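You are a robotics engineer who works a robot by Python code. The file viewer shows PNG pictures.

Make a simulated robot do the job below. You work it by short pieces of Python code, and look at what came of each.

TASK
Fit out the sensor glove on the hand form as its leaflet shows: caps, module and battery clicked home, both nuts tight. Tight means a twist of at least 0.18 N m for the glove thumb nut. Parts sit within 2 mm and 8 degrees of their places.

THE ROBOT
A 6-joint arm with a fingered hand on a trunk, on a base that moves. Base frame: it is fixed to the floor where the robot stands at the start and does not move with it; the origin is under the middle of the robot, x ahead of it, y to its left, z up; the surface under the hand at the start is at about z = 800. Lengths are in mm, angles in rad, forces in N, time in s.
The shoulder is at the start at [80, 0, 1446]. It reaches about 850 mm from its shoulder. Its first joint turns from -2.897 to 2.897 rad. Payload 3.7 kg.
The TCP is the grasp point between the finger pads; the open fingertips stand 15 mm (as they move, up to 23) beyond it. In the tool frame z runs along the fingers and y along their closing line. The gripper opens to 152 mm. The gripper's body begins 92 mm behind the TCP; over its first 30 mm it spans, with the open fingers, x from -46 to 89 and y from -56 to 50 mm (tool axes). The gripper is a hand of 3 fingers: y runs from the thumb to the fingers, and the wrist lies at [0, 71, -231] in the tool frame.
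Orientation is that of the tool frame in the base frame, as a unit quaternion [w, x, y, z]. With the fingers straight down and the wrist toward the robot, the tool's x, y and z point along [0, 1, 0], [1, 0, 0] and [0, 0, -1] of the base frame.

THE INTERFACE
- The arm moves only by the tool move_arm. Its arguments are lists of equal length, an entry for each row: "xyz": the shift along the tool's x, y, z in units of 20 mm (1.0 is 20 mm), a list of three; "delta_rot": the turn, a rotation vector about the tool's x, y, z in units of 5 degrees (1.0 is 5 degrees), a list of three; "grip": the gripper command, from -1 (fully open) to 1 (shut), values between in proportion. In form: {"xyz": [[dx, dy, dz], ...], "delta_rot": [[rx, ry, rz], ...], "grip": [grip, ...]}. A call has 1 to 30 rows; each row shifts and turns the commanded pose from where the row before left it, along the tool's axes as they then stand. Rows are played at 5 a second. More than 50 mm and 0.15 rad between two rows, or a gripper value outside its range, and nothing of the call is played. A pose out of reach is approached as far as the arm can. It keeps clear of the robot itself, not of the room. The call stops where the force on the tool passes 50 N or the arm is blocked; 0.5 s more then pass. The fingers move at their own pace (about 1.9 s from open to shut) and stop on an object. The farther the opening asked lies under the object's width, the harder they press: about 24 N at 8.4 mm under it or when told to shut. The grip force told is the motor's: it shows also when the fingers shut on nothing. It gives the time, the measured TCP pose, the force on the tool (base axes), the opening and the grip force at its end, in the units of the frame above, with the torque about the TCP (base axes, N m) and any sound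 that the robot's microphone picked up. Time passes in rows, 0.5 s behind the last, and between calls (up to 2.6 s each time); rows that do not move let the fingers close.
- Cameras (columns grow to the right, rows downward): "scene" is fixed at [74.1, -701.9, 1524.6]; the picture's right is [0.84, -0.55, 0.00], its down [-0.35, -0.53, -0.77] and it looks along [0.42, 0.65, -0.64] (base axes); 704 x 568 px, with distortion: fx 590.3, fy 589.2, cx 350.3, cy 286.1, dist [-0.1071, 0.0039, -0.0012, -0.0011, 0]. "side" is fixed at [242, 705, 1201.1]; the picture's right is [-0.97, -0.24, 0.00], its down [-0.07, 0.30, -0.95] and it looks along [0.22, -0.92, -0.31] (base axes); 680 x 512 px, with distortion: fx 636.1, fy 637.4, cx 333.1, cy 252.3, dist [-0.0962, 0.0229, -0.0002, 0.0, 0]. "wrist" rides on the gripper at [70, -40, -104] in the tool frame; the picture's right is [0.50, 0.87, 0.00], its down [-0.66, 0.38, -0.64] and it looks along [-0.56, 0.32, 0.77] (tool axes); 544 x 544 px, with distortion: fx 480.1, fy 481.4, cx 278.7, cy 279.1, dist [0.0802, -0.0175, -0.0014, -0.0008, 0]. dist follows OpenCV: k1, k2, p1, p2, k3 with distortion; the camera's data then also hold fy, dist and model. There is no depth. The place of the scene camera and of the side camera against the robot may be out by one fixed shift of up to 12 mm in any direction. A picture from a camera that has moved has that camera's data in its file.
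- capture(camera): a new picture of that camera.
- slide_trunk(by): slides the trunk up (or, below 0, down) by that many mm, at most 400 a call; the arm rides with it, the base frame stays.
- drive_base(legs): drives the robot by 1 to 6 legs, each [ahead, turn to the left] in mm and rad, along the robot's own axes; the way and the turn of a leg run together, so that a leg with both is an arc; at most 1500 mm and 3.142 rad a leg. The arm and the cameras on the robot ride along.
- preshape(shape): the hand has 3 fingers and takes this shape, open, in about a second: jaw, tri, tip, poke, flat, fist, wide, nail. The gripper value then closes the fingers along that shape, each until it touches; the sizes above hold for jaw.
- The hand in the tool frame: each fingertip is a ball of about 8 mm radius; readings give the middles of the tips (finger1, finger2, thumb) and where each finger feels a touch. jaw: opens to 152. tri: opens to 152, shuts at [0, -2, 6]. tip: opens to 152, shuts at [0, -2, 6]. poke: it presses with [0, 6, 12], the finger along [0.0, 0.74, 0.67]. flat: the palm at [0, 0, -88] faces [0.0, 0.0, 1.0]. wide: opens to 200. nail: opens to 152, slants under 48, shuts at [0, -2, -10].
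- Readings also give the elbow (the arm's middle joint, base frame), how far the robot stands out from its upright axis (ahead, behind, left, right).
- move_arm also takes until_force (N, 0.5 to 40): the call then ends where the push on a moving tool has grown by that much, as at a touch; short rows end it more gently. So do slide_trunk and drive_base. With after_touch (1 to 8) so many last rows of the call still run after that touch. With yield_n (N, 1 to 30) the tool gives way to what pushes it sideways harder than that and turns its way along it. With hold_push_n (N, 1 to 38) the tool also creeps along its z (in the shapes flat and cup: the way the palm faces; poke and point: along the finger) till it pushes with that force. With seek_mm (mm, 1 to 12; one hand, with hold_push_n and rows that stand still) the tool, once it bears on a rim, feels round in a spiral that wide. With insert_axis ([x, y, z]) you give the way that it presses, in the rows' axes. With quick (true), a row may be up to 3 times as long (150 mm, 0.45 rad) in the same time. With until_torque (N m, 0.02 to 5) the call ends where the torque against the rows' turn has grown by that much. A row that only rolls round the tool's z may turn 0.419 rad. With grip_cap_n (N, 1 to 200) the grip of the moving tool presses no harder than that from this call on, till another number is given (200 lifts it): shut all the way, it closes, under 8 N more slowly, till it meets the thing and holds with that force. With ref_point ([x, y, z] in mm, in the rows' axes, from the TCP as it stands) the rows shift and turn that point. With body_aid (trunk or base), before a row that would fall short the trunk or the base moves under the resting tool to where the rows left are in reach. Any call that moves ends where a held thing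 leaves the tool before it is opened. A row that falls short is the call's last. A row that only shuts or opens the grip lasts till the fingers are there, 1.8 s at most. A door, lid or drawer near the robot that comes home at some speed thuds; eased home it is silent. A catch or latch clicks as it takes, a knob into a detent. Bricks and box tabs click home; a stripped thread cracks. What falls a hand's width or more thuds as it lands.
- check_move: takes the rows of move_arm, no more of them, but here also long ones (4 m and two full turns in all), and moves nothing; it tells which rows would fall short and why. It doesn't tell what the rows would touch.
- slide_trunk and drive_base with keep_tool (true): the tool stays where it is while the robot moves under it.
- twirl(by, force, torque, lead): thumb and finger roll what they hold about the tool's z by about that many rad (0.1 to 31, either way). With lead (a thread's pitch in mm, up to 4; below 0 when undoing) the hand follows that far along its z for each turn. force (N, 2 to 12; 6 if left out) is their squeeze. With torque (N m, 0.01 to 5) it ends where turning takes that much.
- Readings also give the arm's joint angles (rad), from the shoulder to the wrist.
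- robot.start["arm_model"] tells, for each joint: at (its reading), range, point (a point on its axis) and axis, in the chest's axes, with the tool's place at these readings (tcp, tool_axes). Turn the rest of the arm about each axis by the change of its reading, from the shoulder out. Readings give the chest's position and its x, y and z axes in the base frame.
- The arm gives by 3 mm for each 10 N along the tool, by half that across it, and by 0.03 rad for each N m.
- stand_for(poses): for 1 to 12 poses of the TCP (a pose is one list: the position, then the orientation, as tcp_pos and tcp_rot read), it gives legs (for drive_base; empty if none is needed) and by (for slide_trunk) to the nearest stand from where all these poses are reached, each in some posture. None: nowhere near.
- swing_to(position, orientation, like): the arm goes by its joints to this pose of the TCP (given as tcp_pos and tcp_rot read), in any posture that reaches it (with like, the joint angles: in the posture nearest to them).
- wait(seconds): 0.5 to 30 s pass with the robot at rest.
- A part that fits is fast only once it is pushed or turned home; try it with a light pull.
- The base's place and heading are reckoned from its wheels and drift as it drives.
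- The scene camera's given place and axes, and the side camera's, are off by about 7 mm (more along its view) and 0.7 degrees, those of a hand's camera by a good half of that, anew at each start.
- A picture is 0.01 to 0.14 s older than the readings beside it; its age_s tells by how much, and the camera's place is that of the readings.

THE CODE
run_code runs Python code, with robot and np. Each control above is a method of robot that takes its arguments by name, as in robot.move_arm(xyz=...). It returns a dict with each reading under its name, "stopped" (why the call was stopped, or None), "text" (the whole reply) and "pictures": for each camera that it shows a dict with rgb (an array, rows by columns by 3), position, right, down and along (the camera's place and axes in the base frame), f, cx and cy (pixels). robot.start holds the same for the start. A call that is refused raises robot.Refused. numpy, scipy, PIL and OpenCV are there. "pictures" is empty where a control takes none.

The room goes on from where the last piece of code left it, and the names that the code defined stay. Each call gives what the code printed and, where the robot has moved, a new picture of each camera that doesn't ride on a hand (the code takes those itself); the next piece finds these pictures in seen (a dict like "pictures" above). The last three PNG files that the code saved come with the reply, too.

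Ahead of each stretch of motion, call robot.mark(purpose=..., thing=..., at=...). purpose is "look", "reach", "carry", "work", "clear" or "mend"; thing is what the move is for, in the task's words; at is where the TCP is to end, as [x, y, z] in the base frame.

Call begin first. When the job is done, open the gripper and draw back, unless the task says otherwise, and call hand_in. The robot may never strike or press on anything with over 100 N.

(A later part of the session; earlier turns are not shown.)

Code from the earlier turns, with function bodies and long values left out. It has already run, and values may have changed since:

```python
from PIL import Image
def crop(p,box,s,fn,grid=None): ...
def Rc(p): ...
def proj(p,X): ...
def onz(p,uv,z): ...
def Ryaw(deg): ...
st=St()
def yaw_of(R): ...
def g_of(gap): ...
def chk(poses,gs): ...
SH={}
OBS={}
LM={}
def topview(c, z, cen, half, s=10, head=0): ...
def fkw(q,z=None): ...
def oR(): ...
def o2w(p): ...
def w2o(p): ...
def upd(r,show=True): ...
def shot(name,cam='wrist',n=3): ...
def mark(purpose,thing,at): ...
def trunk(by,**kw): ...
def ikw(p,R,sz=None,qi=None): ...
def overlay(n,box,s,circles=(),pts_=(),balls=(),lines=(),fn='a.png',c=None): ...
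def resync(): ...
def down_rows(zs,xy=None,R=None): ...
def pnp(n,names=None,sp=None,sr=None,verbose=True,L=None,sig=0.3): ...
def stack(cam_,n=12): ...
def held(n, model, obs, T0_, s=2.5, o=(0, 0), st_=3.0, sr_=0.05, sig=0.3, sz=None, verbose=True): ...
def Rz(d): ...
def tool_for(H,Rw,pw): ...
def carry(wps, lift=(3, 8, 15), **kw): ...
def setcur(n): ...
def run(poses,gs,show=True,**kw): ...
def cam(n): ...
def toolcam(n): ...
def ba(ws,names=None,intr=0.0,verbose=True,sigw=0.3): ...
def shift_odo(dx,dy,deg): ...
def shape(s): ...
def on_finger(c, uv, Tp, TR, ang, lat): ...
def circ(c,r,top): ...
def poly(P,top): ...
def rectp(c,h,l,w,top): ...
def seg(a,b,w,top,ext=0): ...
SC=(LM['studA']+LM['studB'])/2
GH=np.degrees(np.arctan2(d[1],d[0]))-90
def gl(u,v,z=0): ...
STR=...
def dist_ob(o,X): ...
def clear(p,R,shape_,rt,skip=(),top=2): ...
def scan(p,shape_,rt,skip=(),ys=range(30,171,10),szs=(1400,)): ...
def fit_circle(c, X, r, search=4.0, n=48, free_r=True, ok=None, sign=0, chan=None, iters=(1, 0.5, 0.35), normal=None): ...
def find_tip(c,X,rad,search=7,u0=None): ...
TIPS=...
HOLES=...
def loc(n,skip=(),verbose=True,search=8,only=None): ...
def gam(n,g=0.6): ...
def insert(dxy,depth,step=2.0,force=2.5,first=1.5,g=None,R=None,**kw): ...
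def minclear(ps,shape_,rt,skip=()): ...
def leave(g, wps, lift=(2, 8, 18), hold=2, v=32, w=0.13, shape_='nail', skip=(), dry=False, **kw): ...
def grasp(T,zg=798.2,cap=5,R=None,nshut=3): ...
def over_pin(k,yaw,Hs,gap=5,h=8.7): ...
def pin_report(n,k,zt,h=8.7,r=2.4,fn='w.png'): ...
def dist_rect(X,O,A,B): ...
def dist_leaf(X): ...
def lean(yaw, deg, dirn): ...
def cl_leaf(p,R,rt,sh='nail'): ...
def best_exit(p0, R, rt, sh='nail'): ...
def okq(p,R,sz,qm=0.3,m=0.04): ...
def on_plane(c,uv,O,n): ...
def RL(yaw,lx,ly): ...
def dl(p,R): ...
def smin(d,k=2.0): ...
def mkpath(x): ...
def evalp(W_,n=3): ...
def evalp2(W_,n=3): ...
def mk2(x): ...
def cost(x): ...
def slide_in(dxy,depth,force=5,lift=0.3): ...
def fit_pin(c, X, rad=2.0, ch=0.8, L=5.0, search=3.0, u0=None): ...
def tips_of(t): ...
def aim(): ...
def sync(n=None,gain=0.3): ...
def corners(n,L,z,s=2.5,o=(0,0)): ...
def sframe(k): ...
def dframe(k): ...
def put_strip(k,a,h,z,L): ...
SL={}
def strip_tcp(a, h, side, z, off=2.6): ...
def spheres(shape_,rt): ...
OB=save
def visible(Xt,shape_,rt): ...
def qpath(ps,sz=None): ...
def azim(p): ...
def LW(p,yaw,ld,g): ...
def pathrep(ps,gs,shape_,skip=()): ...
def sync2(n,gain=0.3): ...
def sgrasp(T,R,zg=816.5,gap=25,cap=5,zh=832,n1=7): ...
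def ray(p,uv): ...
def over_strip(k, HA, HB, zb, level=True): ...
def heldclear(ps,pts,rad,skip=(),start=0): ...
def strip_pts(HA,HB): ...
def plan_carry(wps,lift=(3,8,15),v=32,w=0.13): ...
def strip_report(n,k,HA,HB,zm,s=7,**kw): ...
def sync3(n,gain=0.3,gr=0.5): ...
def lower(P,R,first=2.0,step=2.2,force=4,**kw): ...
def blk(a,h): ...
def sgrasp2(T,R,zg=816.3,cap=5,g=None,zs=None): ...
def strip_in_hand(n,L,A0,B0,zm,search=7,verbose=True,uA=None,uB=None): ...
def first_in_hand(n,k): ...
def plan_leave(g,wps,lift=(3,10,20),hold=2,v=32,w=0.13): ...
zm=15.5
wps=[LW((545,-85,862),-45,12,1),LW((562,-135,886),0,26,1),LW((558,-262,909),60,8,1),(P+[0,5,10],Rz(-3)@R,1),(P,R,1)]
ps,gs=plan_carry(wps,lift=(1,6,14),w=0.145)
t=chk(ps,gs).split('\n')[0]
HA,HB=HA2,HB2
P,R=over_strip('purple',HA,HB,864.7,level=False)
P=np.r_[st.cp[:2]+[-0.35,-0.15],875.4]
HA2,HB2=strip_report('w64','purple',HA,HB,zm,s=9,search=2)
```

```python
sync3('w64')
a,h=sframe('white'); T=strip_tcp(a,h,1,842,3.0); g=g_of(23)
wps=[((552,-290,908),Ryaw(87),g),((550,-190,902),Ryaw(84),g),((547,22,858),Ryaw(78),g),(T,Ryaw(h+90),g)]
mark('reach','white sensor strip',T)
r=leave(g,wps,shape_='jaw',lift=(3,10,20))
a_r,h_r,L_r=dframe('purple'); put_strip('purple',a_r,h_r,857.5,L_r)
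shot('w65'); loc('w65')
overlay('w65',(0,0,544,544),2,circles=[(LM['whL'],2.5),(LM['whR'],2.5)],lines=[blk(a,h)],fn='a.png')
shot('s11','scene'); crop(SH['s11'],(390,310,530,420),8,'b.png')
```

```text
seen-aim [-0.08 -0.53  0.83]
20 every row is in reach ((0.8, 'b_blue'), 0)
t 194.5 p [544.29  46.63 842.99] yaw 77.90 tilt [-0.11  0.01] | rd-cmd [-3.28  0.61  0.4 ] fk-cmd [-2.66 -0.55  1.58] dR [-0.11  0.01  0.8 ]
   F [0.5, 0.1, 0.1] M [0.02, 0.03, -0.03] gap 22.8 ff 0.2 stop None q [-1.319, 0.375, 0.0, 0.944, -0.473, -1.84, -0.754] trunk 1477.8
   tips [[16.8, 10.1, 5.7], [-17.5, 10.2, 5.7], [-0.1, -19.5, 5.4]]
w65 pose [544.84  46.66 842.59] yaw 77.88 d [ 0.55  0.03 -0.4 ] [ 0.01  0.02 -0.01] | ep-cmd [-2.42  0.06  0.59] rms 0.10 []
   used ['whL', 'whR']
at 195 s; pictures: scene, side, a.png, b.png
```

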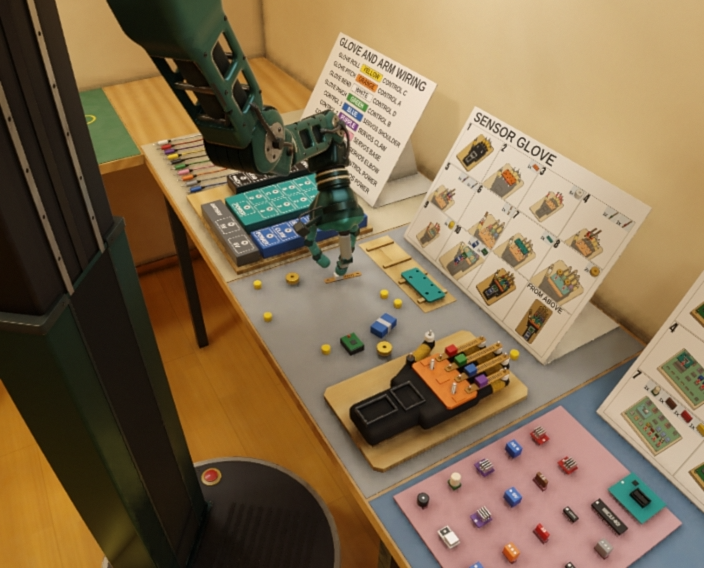

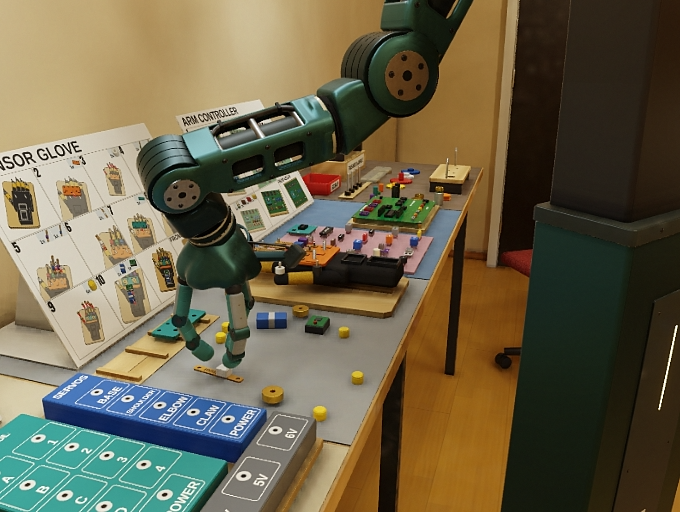

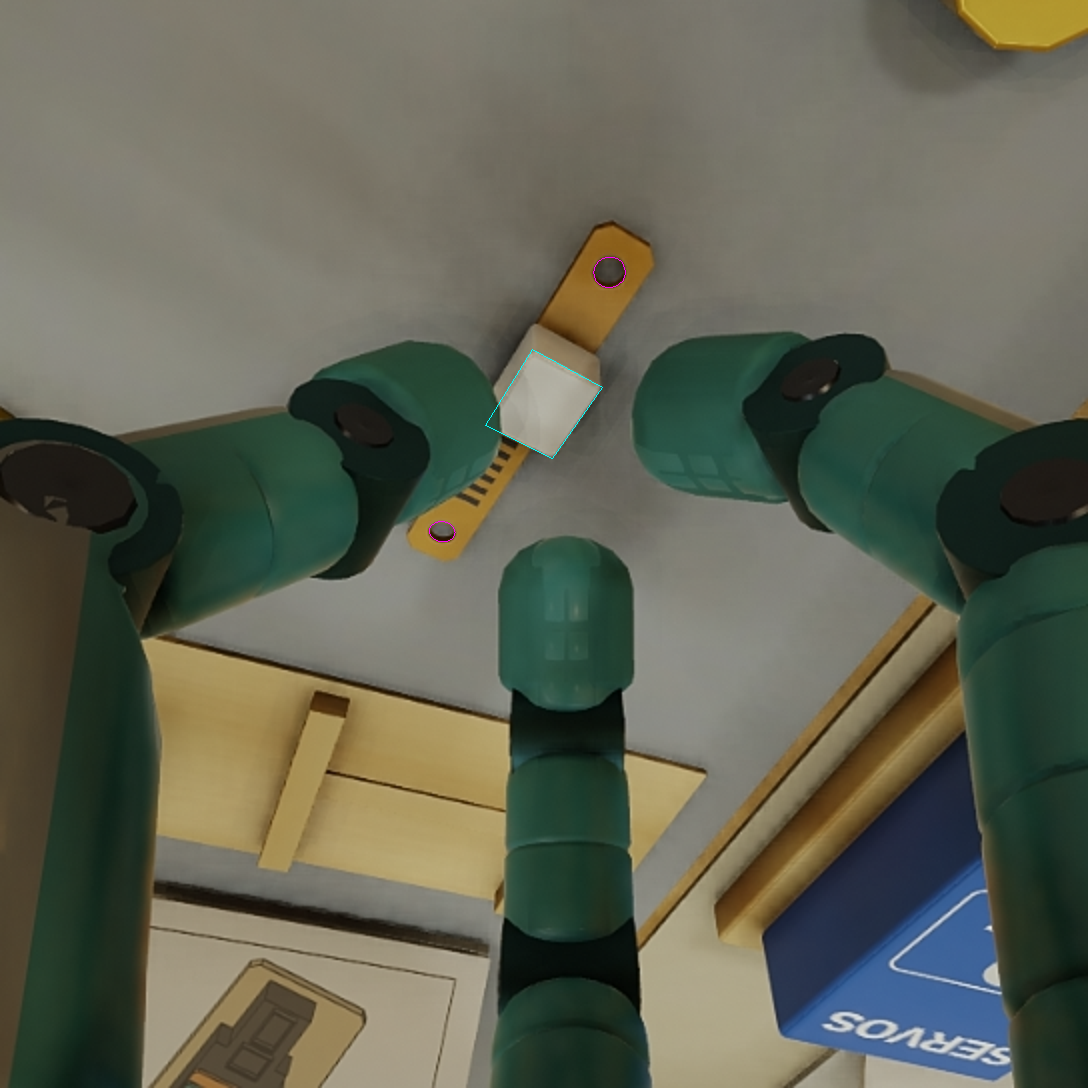

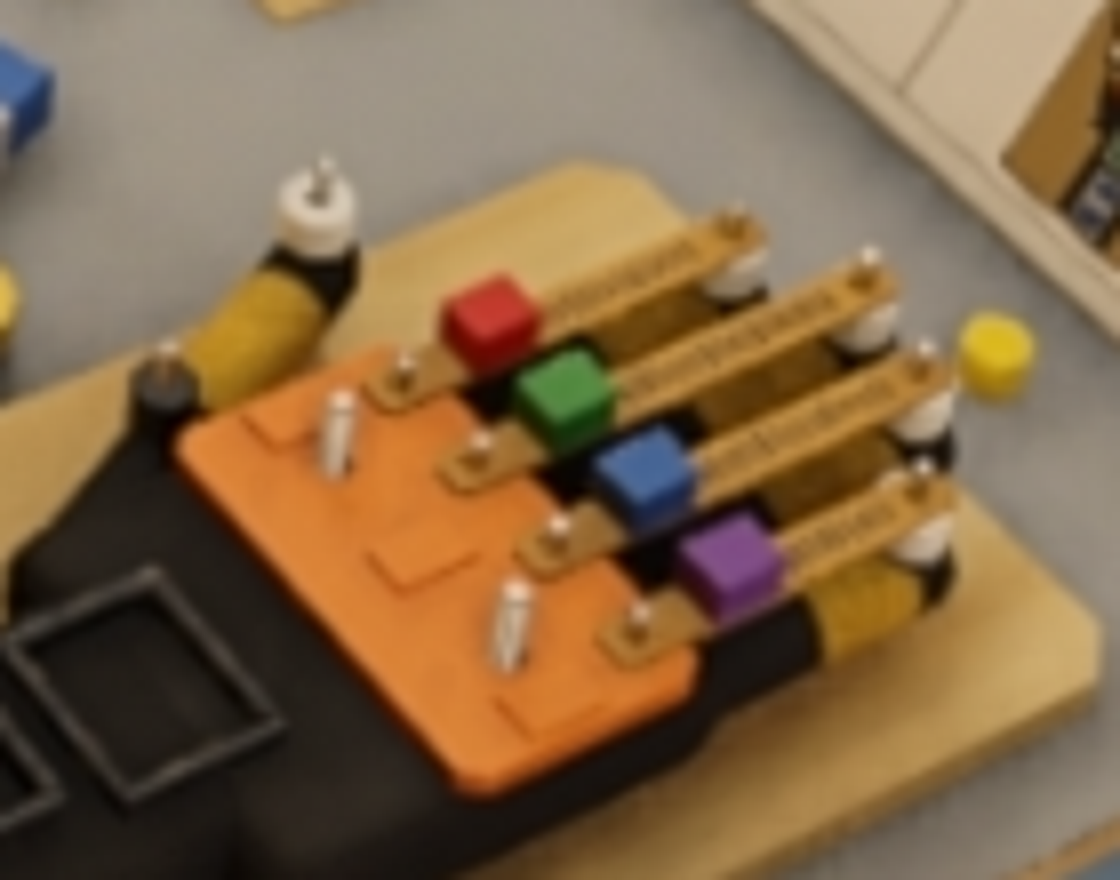

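```python
sync3('w65',gr=0.9)
a,h=sframe('white'); T=strip_tcp(a,h,1,816.3,3.4)
mark('reach','white sensor strip',T)
r=sgrasp2(T,Ryaw(h+90),zs=[839,833,826,820,817.3,816.3])
shot('w66'); loc('w66',only=['nut1'])
SH['w66']['ep']=SH['w66']['ep']-[0,0,0.6]
HA,HB,zm=first_in_hand('w66','white')
for k_n in STR['white']: HOLES.pop(k_n,None)
OB.pop('s_white'); OB.pop('b_white')
sync3('w66'); print(dframe('white'))
for z in (866,862,860,858): 
    P_,R_=over_strip('white',HA,HB,z,level=False); print(z,P_[2].round(1),clear(P_,R_,'jaw',15.5,top=3),clear(P_,R_,'jaw',19.5,top=3))
P,R=over_strip('white',HA,HB,873.5,level=False)
wps=[(np.array((540,-10,858.)),Ryaw(84),1),(P+[3,25,12],Rz(-4)@R,1),(P,R,1)]
ps,gs=plan_carry(wps); t=chk(ps,gs).split('\n')[0]; print(t,len(ps),minclear(ps[3:],'jaw',15.5)); hc=heldclear(ps,strip_pts(HA,HB),0,skip=('mat',)); print(hc)
```

```text
seen-aim [-0.17 -0.2   0.99]
t 196.7 p [547.84  47.35 817.56] yaw 76.86 tilt [-0.11  0.01] | rd-cmd [0.54 0.87 0.4 ] fk-cmd [ 0.45 -0.16  2.11] dR [-0.11  0.01 -0.23]
   F [-0.2, 0.3, -0.3] M [0.02, 0.03, 0.01] gap 15.5 ff 5.3 stop None q [-1.314, 0.452, 0.0, 0.705, -0.452, -1.7, -0.668] trunk 1477.8
   tips [[14.1, 7.5, 6.4], [-12.4, 6.1, 6.1], [-0.2, -15.6, 6.7]]
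   >> mean force: [-0.28, -0.43, 0.39]
   >> touch: [[8.6, 4.8, 5.9], [-9.0, 3.7, 7.7], [0.2, -9.1, 5.6]]
no landmarks
A [21.66 -2.74 15.45] B [-39.16  -2.99  15.47] droop deg 0.02 fit [2.56 0.92] [2.54 0.85]
moved [ 0.27  1.18 -0.  ] [0.27 0.68 0.03]
seen-aim [0.41 0.18 0.06]
(array([ 499.56, -238.41,  866.12]), np.float64(21.903236805632638), np.float64(60.882925643373916))
866 881.5 [(4.9, 'pin_thumbbase'), (9.8, 'orange'), (10.3, 'post')] [(5.2, 'pin_thumbbase'), (8.6, 'orange'), (10.5, 'post')]
862 877.5 [(2.8, 'pin_thumbbase'), (6.3, 'orange'), (6.6, 'post')] [(3.2, 'pin_thumbbase'), (4.8, 'orange'), (6.8, 'post')]
860 875.5 [(2.1, 'pin_thumbbase'), (4.6, 'orange'), (4.8, 'post')] [(2.6, 'pin_thumbbase'), (2.9, 'orange'), (5.0, 'post')]
858 873.5 [(1.8, 'pin_thumbbase'), (3.1, 'orange'), (3.1, 'post')] [(1.1, 'orange'), (2.2, 'pin_thumbbase'), (3.3, 'post')]
every row is in reach 15 ((10.4, 'pin_thumbbase'), 11)
[(45.7, 'nut2'), (45.7, 'nut2'), (45.8, 'nut2'), (49.7, 'rail2'), (46.9, 'cap1'), (35.2, 'cap1'), (37.5, 'cap1'), (46.6, 'cap1'), (49.4, 'batt'), (56.5, 'batt'), (62.9, 'batt'), (42.4, 'pin_thumbtip'), (23.6, 'pin_thumbtip'), (11.4, 'pin_thumbtip'), (5.8, 'pin_thumbtip')]
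at 197 s; pictures: scene, side, a.png
```

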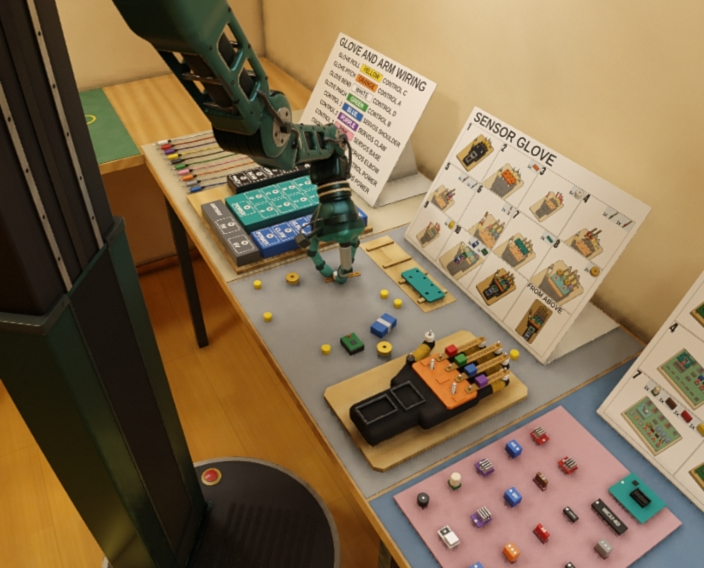

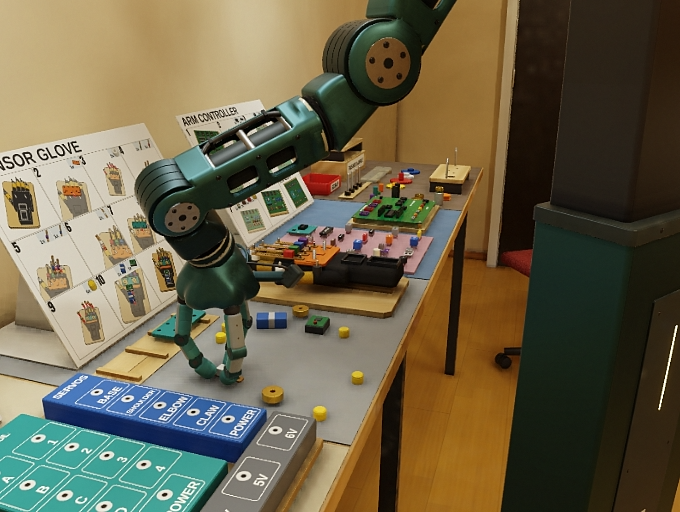

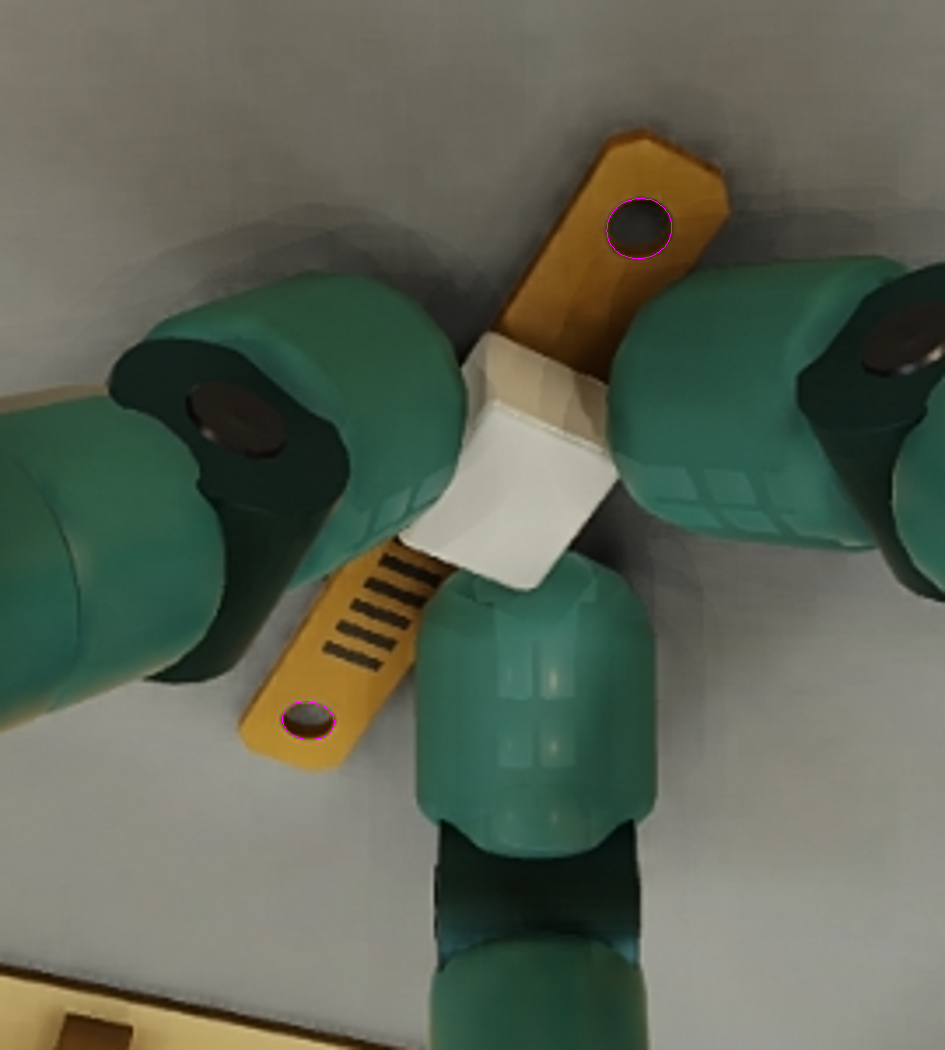

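```python
mark('carry','white sensor strip',P)
r=run(ps,gs)
shot('w67'); loc('w67')
overlay('w67',(0,0,544,544),2,pts_=[LM[k] for k in TIPS],fn='b.png')
HA2,HB2=strip_report('w67','white',HA,HB,zm,s=9,search=2.5)
```

```text
t 200.3 p [ 517.14 -227.96  888.41] yaw 112.11 tilt [ 0.38 -0.16] | rd-cmd [-1.4  -0.27 -0.86] fk-cmd [-1.56 -0.27 -0.24] dR [ 0.38 -0.16 -0.03]
   F [-0.3, -0.5, -0.2] M [0.03, 0.04, 0.01] gap 14.8 ff 4.6 stop None q [-0.524, -0.098, 0.0, 1.744, -0.595, -1.276, -2.073] trunk 1477.8
   tips [[13.2, 8.2, 6.0], [-12.4, 6.1, 6.1], [-0.2, -15.6, 6.7]]
   >> touch: [[9.8, 4.1, 6.5], [-8.2, 4.3, 7.1], [-0.4, -8.6, 6.0]]
w67 pose [ 517.64 -227.41  886.96] yaw 112.01 d [ 0.5   0.55 -1.45] [-0.06  0.03 -0.09] | ep-cmd [-0.98  0.28 -2.  ] rms 0.17 []
   used ['gp1', 'gp2', 'tealB']
A [21.73 -3.28 14.95] B [-39.07  -3.23  16.41] droop deg 1.38 fit [2.56 0.68] [2.54 0.4 ]
A-pin [-0.8  -0.11  5.78] B-pin [-0.94  0.02  4.57]
at 200 s; pictures: scene, side, b.png, a.png
```

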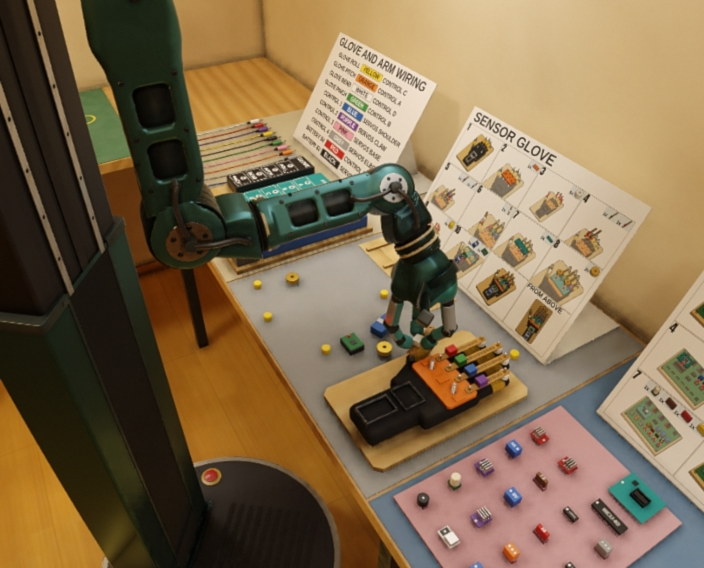

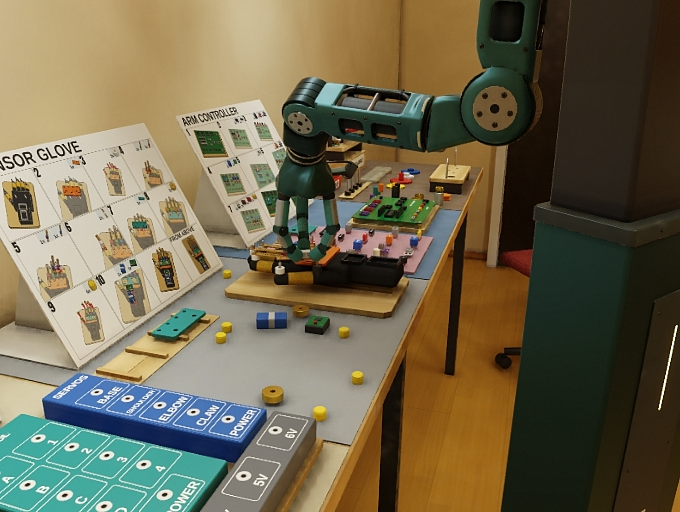

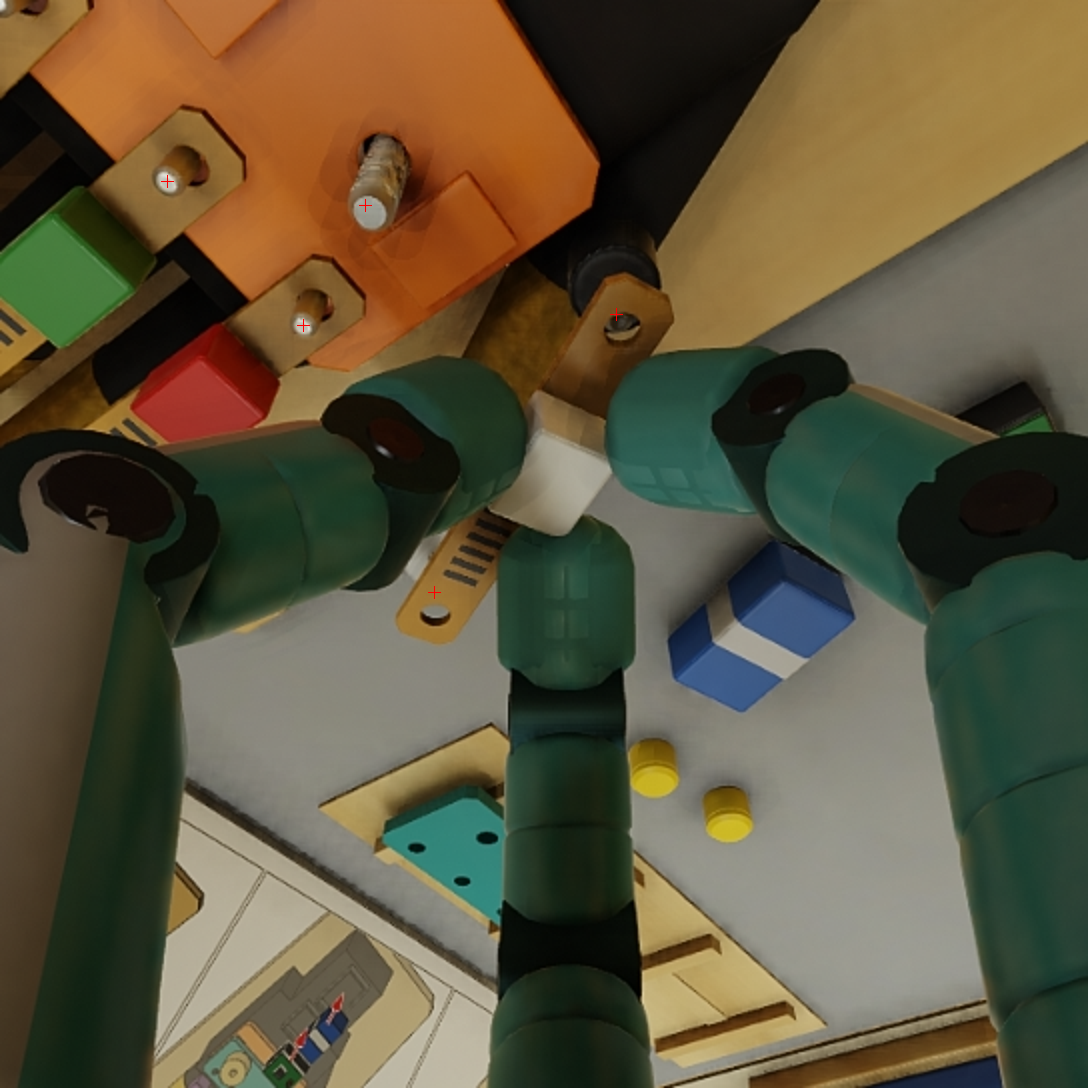

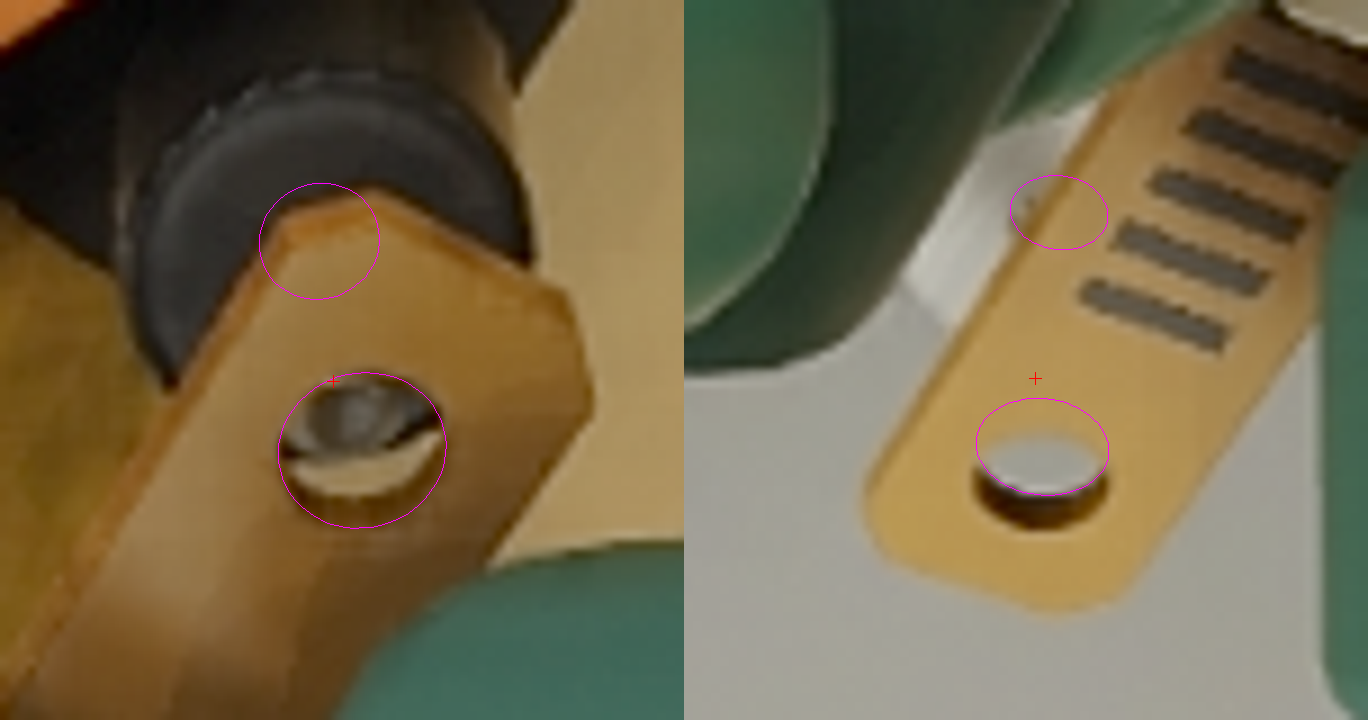

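```python
c=cam('w67')
tA=fit_circle(c,onz(c,(184.3,106.2),LM['studA'][2]),2.3,search=2.5); print(tA)
u_tb=proj(c,LM['thumbbase'])[0]+np.array([352-333,419-380])/9; print(u_tb)
for k in OBS: OBS[k].pop('w67',None)
OBS['studA']['w67']=tuple(tA[0]); OBS['thumbbase']['w67']=tuple(u_tb)
names=['studA','thumbbase']
for k in ('tealB','teal4','teal3'):
    t=fit_circle(c,LM[k],HOLES[k],search=4,free_r=False); print(k,t)
    if t is not None and t[3]>0.55: OBS[k]['w67']=tuple(t[0]); names.append(k)
SH['w67'].pop('ep'); SH['w67'].pop('eR')
pnp('w67',names=names,sp=0.7)
c=cam('w67')
for k in ('gp1','gp2'):
    t=find_tip(c,LM[k],1.3,7); print(k,onz(c,t[0],LM[k][2])-LM[k])
HA2,HB2=strip_in_hand('w67',SL['white'],HA,HB,zm,search=1.2)
HA2,HB2=strip_report('w67','white',HA2,HB2,zm,s=9,search=1.2)
```

```text
(array([184.46, 105.95]), array([ 513.71, -271.28,  873.67]), np.float64(1.9884445926160232), np.float64(1.0))
[309.71 161.28]
tealB (array([243.15, 418.58]), array([652.79, -94.17, 812.74]), np.float64(3.499932533785735), np.float64(0.9791666666666666))
teal4 (array([207.88, 423.49]), array([ 674.12, -104.52,  812.79]), np.float64(2.699998318966053), np.float64(1.0))
teal3 (array([230.61, 440.19]), array([675.72, -80.62, 812.77]), np.float64(2.700029397709652), np.float64(1.0))
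w67 pose [ 517.45 -228.33  886.56] yaw 112.17 d [ 0.31 -0.37 -1.86] [ 0.03 -0.13  0.06] | ep-cmd [-1.17 -0.64 -2.41] rms 0.36 [('thumbbase', [-0.4, -0.9])]
gp1 [-0.2  -0.86  0.  ]
gp2 [-0.24 -0.91  0.  ]
Traceback (most recent call last):
  File "code119", line 15, in <module>
    HA2,HB2=strip_in_hand('w67',SL['white'],HA,HB,zm,search=1.2)
            ~~~~~~~~~~~~~^^^^^^^^^^^^^^^^^^^^^^^^^^^^^^^^^^^^^^^
  File "code104", line 4, in strip_in_hand
    if uB is None: tB=fit_circle(c,B0,2.54,search=search,n=40,free_r=False); uB=tB[0]
                                                                                ~~^^^
TypeError: 'NoneType' object is not subscriptable
at 200 s; pictures: none, as the robot has not moved
```

```python
for i in range(1,5): LM['gp%d'%i]=LM['gp%d'%i]+[-0.2,-0.88,0]
uB=proj(toolcam('w67'),HB2)[0]+np.array([0,36])/9
HA,HB=strip_in_hand('w67',SL['white'],HA2,HB2,zm,search=1.5,uB=uB)
HA,HB=strip_report('w67','white',HA,HB,zm,s=9,search=1.5)
```

```text
A [21.45 -3.08 15.8 ] B [-39.35  -2.93  14.81] droop deg -0.92 fit [2.56 0.57] None
A [21.45 -3.05 15.83] B [-39.35  -3.02  14.75] droop deg -1.02 fit [2.56 0.55] [2.54 0.82]
A-pin [-0.75 -0.73  4.43] B-pin [-0.94 -0.48  5.95]
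at 200 s; pictures: a.png
```

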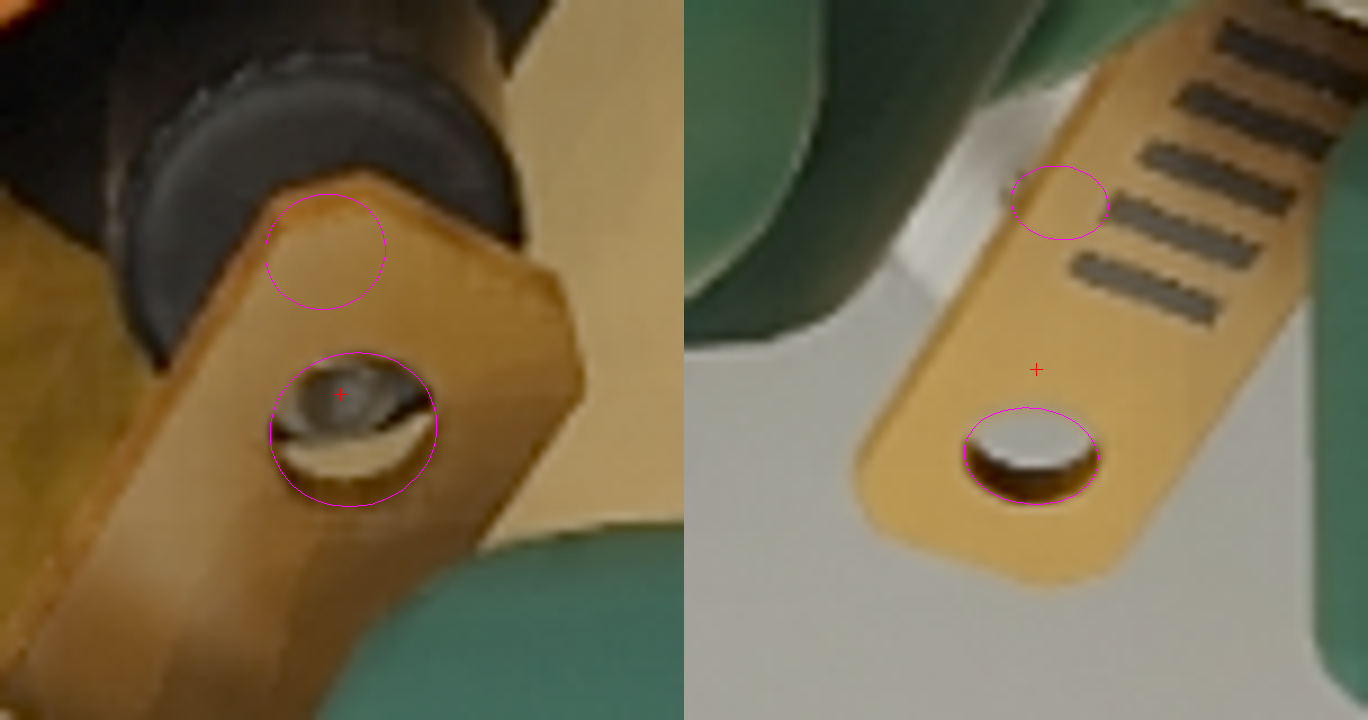

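```python
sync3('w67')
P,R=over_strip('white',HA,HB,865.3,level=False); print(P-st.cp,yaw_of(R))
mark('carry','white sensor strip',P)
r=lower(P,R,first=1.0)
shot('w68'); loc('w68',skip=('gp1','gp2','gp3','gp4'))
HA2,HB2=strip_report('w68','white',HA,HB,zm,s=9,search=2)
```

```text
seen-aim [-0.01 -0.54 -1.21]
[ 0.91  0.39 -6.81] 111.87791459523365
t 201.6 p [ 517.84 -227.7   881.78] yaw 111.63 tilt [-0.13  0.09] | rd-cmd [ 0.06 -0.21  0.51] fk-cmd [-1.12 -0.06  1.86] dR [-0.13  0.09 -0.25]
   F [0.3, -0.2, 0.4] M [-0.03, 0.01, 0.01] gap 15.0 ff 5.2 stop None q [-0.534, -0.091, 0.0, 1.712, -0.613, -1.271, -2.044] trunk 1477.8
   tips [[13.2, 8.2, 6.0], [-12.9, 7.4, 5.8], [-0.2, -15.6, 6.7]]
   >> touch: [[7.5, 4.3, 5.6], [-8.1, 3.0, 6.6], [0.0, -9.6, 6.1]]
w68 pose [ 517.9  -227.63  881.67] yaw 111.51 d [ 0.06  0.07 -0.1 ] [-0.02  0.12 -0.12] | ep-cmd [-0.47 -0.06  1.08] rms 0.32 []
   used ['thumbtip', 'thumbbase', 'studA', 'tealB', 'teal4']
A [21.24 -2.77 15.81] B [-39.57  -2.94  14.79] droop deg -0.96 fit [2.56 0.6 ] [2.54 0.85]
A-pin [-0.46  0.37 -0.16] B-pin [-0.32 -0.21  0.58]
at 202 s; pictures: scene, side, a.png
```

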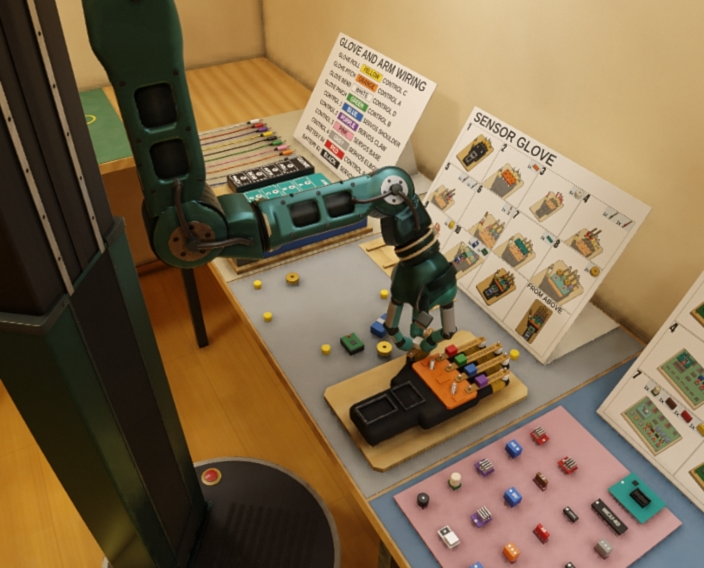

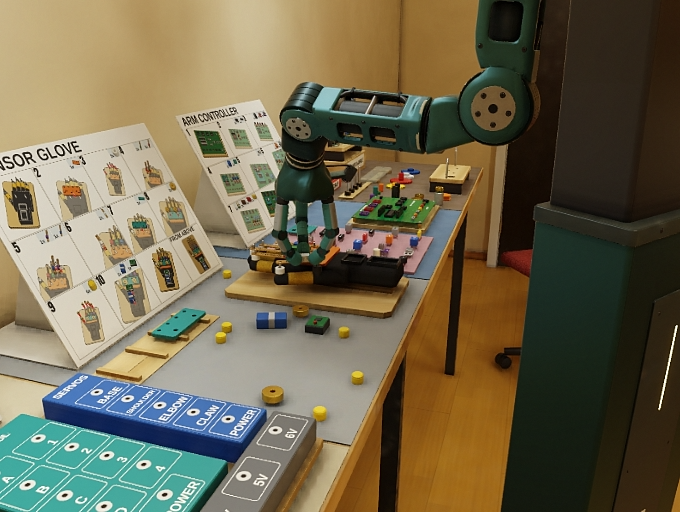

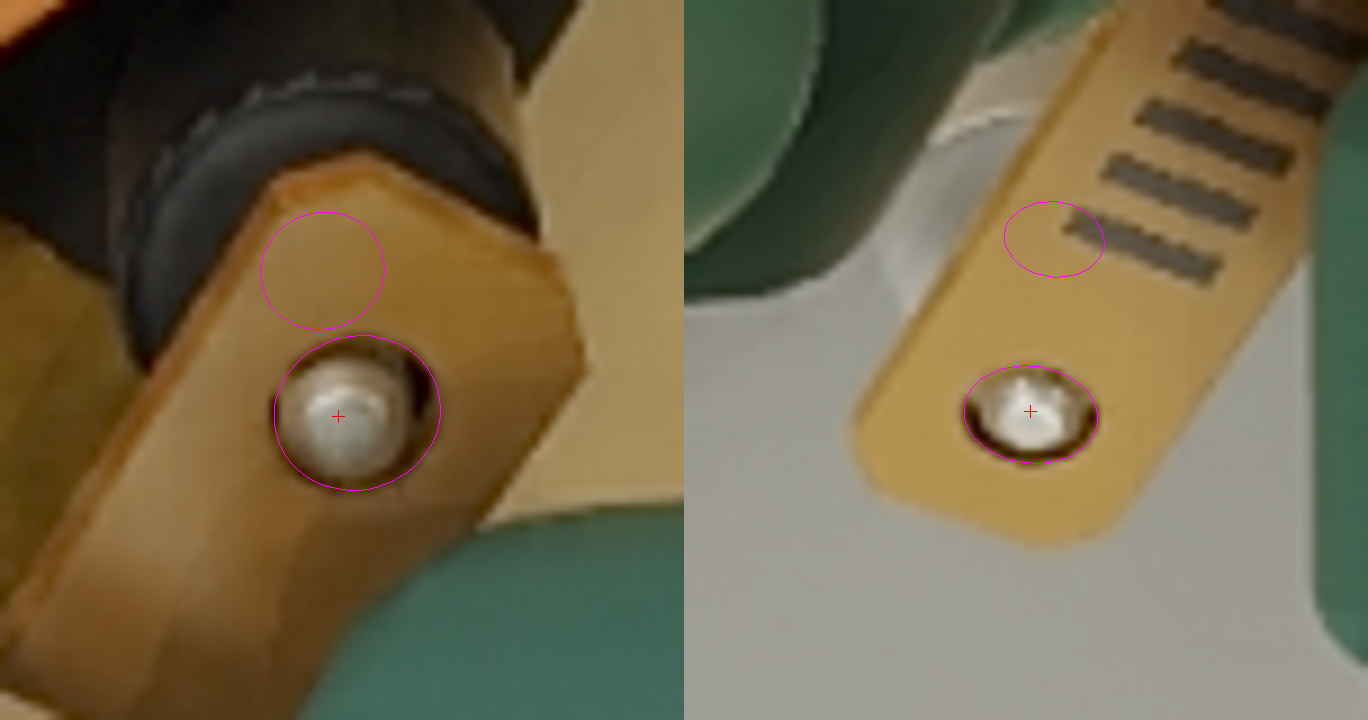

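```python
sync3('w68')
P=np.r_[st.cp[:2]+[0.2,0.0],874.4]
mark('carry','white sensor strip',P)
r=lower(P,st.cR,first=1.6,step=1.9)
shot('w69'); loc('w69',skip=('gp1','gp2','gp3','gp4')); crop(SH['w69'],(0,0,544,544),2,'a.png')
for n in SH:
    if n.startswith('w'):
        t=SH[n].get('tips')
        if t is not None and int(''.join(ch for ch in n if ch.isdigit()) or 0)<16: print(n,np.round(np.linalg.norm(t[:,:2],axis=1),1),t[:,2],SH[n]['cp'] if 'cp' in SH[n] else '')
```

```text
seen-aim [-0.4  -0.15  0.76]
t 202.9 p [ 518.5  -227.23  874.7 ] yaw 111.63 tilt [-0.13  0.09] | rd-cmd [-0.14  0.25 -0.7 ] fk-cmd [0.38 0.35 1.3 ] dR [-0.06 -0.01 -0.06]
   F [0.1, -0.2, -0.3] M [-0.01, 0.0, -0.01] gap 15.1 ff 5.1 stop None q [-0.536, -0.087, 0.0, 1.682, -0.618, -1.248, -2.026] trunk 1477.8
   tips [[13.2, 8.2, 6.0], [-12.9, 7.4, 5.8], [-0.4, -14.9, 5.8]]
   >> touch: [[8.8, 4.5, 6.4], [-9.2, 2.8, 7.1], [0.5, -9.7, 6.0]]
w69 pose [ 517.93 -227.59  874.31] yaw 111.57 d [-0.56 -0.36 -0.4 ] [-0.06  0.03 -0.06] | ep-cmd [-0.45 -0.06 -0.09] rms 0.09 []
   used ['thumbtip', 'thumbbase', 'studA', 'tealB', 'teal4']
w0 [83.8 84.  83.9] [6.  6.8 6.7] [535.7 -39.6 923.2]
w1 [75.8 75.9 76.2] [6.2 6.  6.5] [550. -20. 930.]
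w2 [57.6 57.9 57.6] [7.1 7.3 6.8] [592.  25. 900.]
w3 [57.6 57.9 57.6] [7.1 7.3 6.8] [592.  25. 900.]
w4 [53.8 53.9 54.3] [6.1 5.5 5.4] [686.4  56.4 841. ]
w5 [53.8 53.9 54.3] [6.1 5.5 5.4] [687.08  56.76 818.57]
w6 [50.2 42.2 44.1] [6.  6.2 6. ] [686.   56.4 818. ]
w7 [47.1 38.1 39.6] [6.5 6.2 5.7] [686.   56.4 818. ]
w8 [47.1 27.6 29.8] [6.5 3.8 3.9] [ 530.1  -301.6   894.99]
w9 [47.1 27.6 29.8] [6.5 3.8 3.9] [ 529.63 -301.06  886.32]
w10 [47.1 26.9 29.8] [6.5 3.9 3.9] [ 529.64 -300.87  865.79]
w11 [51.3 50.6 50.3] [7.1 6.1 5.4] [ 533.43 -296.96  906.73]
w12 [26.1 24.6 24.9] [-10.   -9.5 -10.2] [ 611.06 -148.9   835.  ]
w13 [23.2 22.4 22.9] [-10.1  -9.7  -9.5] [ 611.06 -148.9   798.5 ]
w14 [15.1 13.2 14.8] [-10.9 -10.1 -11.1] [ 611.17 -148.67  797.67]
w15 [13.8 13.5 14.8] [-10.  -10.1 -11.1] [ 618.35 -269.09  869.31]
at 203 s; pictures: scene, side, a.png
```

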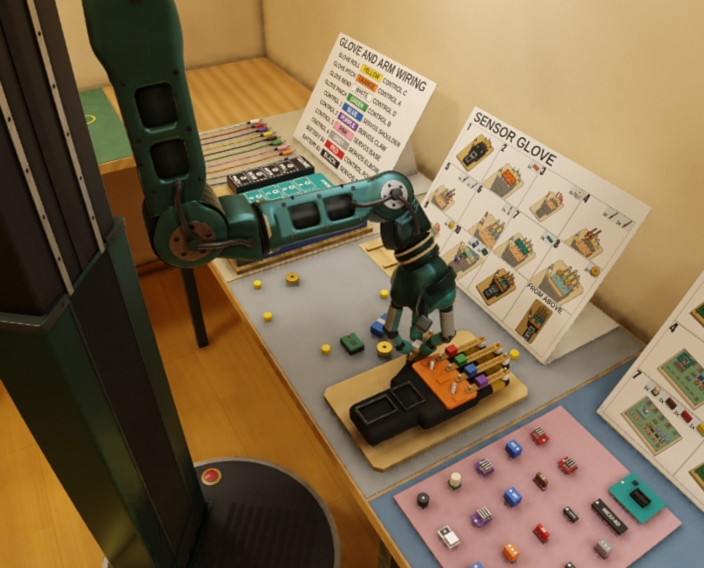

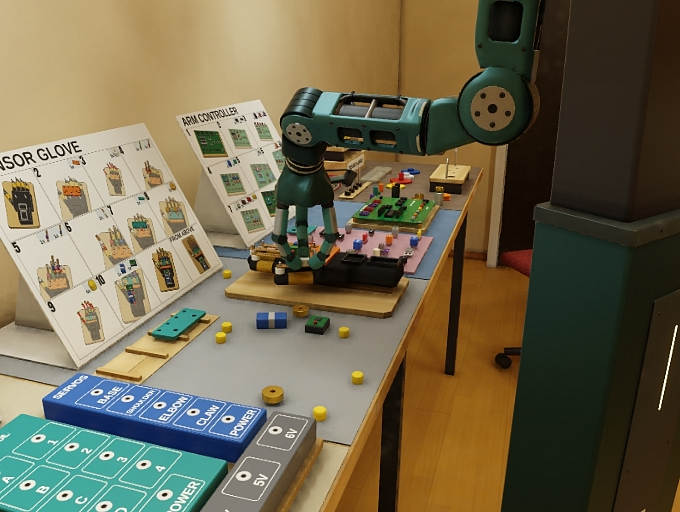

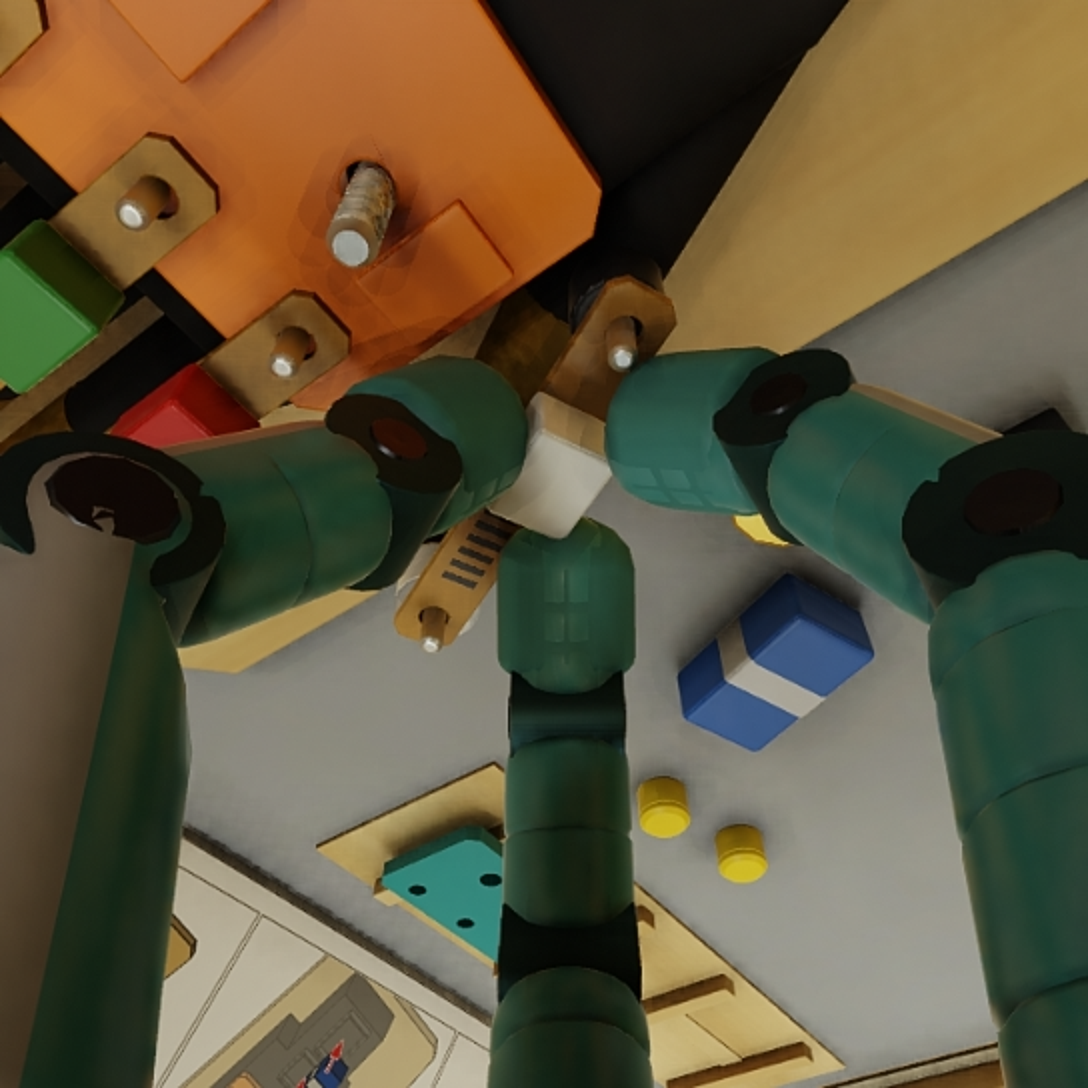

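```python
tc=(LM['tealA']+LM['tealB'])/2; d=LM['tealA']-LM['tealB']; th=np.degrees(np.arctan2(d[1],d[0]))-90; print(tc,th,np.linalg.norm(d))
best=[]
for n in SH:
    if n.startswith('w') and 'ep' in SH[n]:
        c=cam(n); X=np.array([tc+Rz(th)@[u,v,0] for u in (-12,30) for v in (-48,48)])
        if ((X-c['position'])@Rc(c)[:,2]).min()<20: continue
        u=proj(c,X)
        if u.min()>0 and u.max()<544: best.append((round(float(np.linalg.norm(tc-c['position']))),n))
print(sorted(best))
ims=[topview(cam(n),812.8,(tc+Rz(th)@[9,0,0])[:2],(45,70),s=5,head=th) for _,n in sorted(best)[:4]]
im=Image.new('RGB',(1400,900))
for i,x in enumerate(ims): im.paste(x,((i%2)*700,(i//2)*450))
im.save('a.png')
for k in ('teal1','teal2','teal3','teal4'): print(k,Rz(-th)@(LM[k]-tc))
for k in ('gp1','gp2','gp3','gp4','studA','studB','thumbbase','thumbtip'): print(k,Rz(-GH)@(LM[k]-np.r_[SC[:2],0]))
print([ (k,OB[k]) for k in ('rail0','rail1','rail2','rail3','teal','mat','orange','palm','wrist','post')])
```

```text
[654.49 -67.33 812.76] -3.6261304803711027 54.04984018334777
[(209, 'w12'), (291, 'w43'), (295, 'w1'), (301, 'w42'), (335, 'w21'), (335, 'w22'), (337, 'w69'), (340, 'w68'), (344, 'w20'), (344, 'w67'), (382, 'w10'), (389, 'w9'), (393, 'w11'), (395, 'w8')]
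teal1 [21.97 35.93  0.07]
teal2 [21.93 11.97  0.01]
teal3 [ 21.91 -11.91   0.01]
teal4 [ 21.88 -36.06   0.03]
gp1 [ 22.38  35.48 864.2 ]
gp2 [ 22.43  11.44 864.2 ]
gp3 [ 22.42 -12.74 864.2 ]
gp4 [ 22.32 -36.85 864.2 ]
studA [ -0.    26.98 873.67]
studB [ -0.   -26.98 873.74]
thumbbase [-16.01  59.8  866.12]
thumbtip [ 38.95  85.99 866.13]
[('rail0', ('p', array([[ 632.77, -100.82],
       [ 693.66, -104.43],
       [ 694.14,  -96.45],
       [ 633.24,  -92.83]]), 0, 808.6)), ('rail1', ('p', array([[636.37, -38.82],
       [697.26, -42.43],
       [697.74, -34.45],
       [636.84, -30.83]]), 0, 808.6)), ('rail2', ('p', array([[639.97,  21.18],
       [700.86,  17.57],
       [701.34,  25.55],
       [640.44,  29.17]]), 0, 808.6)), ('rail3', ('p', array([[643.57,  80.18],
       [704.46,  76.57],
       [704.94,  84.55],
       [644.04,  88.17]]), 0, 808.6)), ('teal', ('p', array([[ 639.66, -114.53],
       [ 681.59, -117.02],
       [ 687.28,  -21.19],
       [ 645.35,  -18.7 ]]), 0, 812.8)), ('mat', ('p', array([[ 625.01, -125.2 ],
       [ 639.8 ,  113.69],
       [ 711.8 ,  109.19],
       [ 696.16, -129.77]]), 0, 801.3)), ('orange', ('p', array([[ 484.86, -345.5 ],
       [ 538.75, -348.87],
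       [ 544.74, -253.06],
       [ 490.85, -249.69]]), 0, 857.5)), ('palm', ('p', array([[ 446.81, -345.13],
       [ 546.61, -351.36],
       [ 552.85, -251.56],
       [ 453.05, -245.32]]), 0, 852)), ('wrist', ('p', array([[ 368.15, -321.17],
       [ 449.99, -326.29],
       [ 453.86, -264.41],
       [ 372.02, -259.29]]), 0, 852)), ('post', ('c', array([ 499.56, -238.41]), 6.5, 856.3))]
at 203 s; pictures: a.png
```

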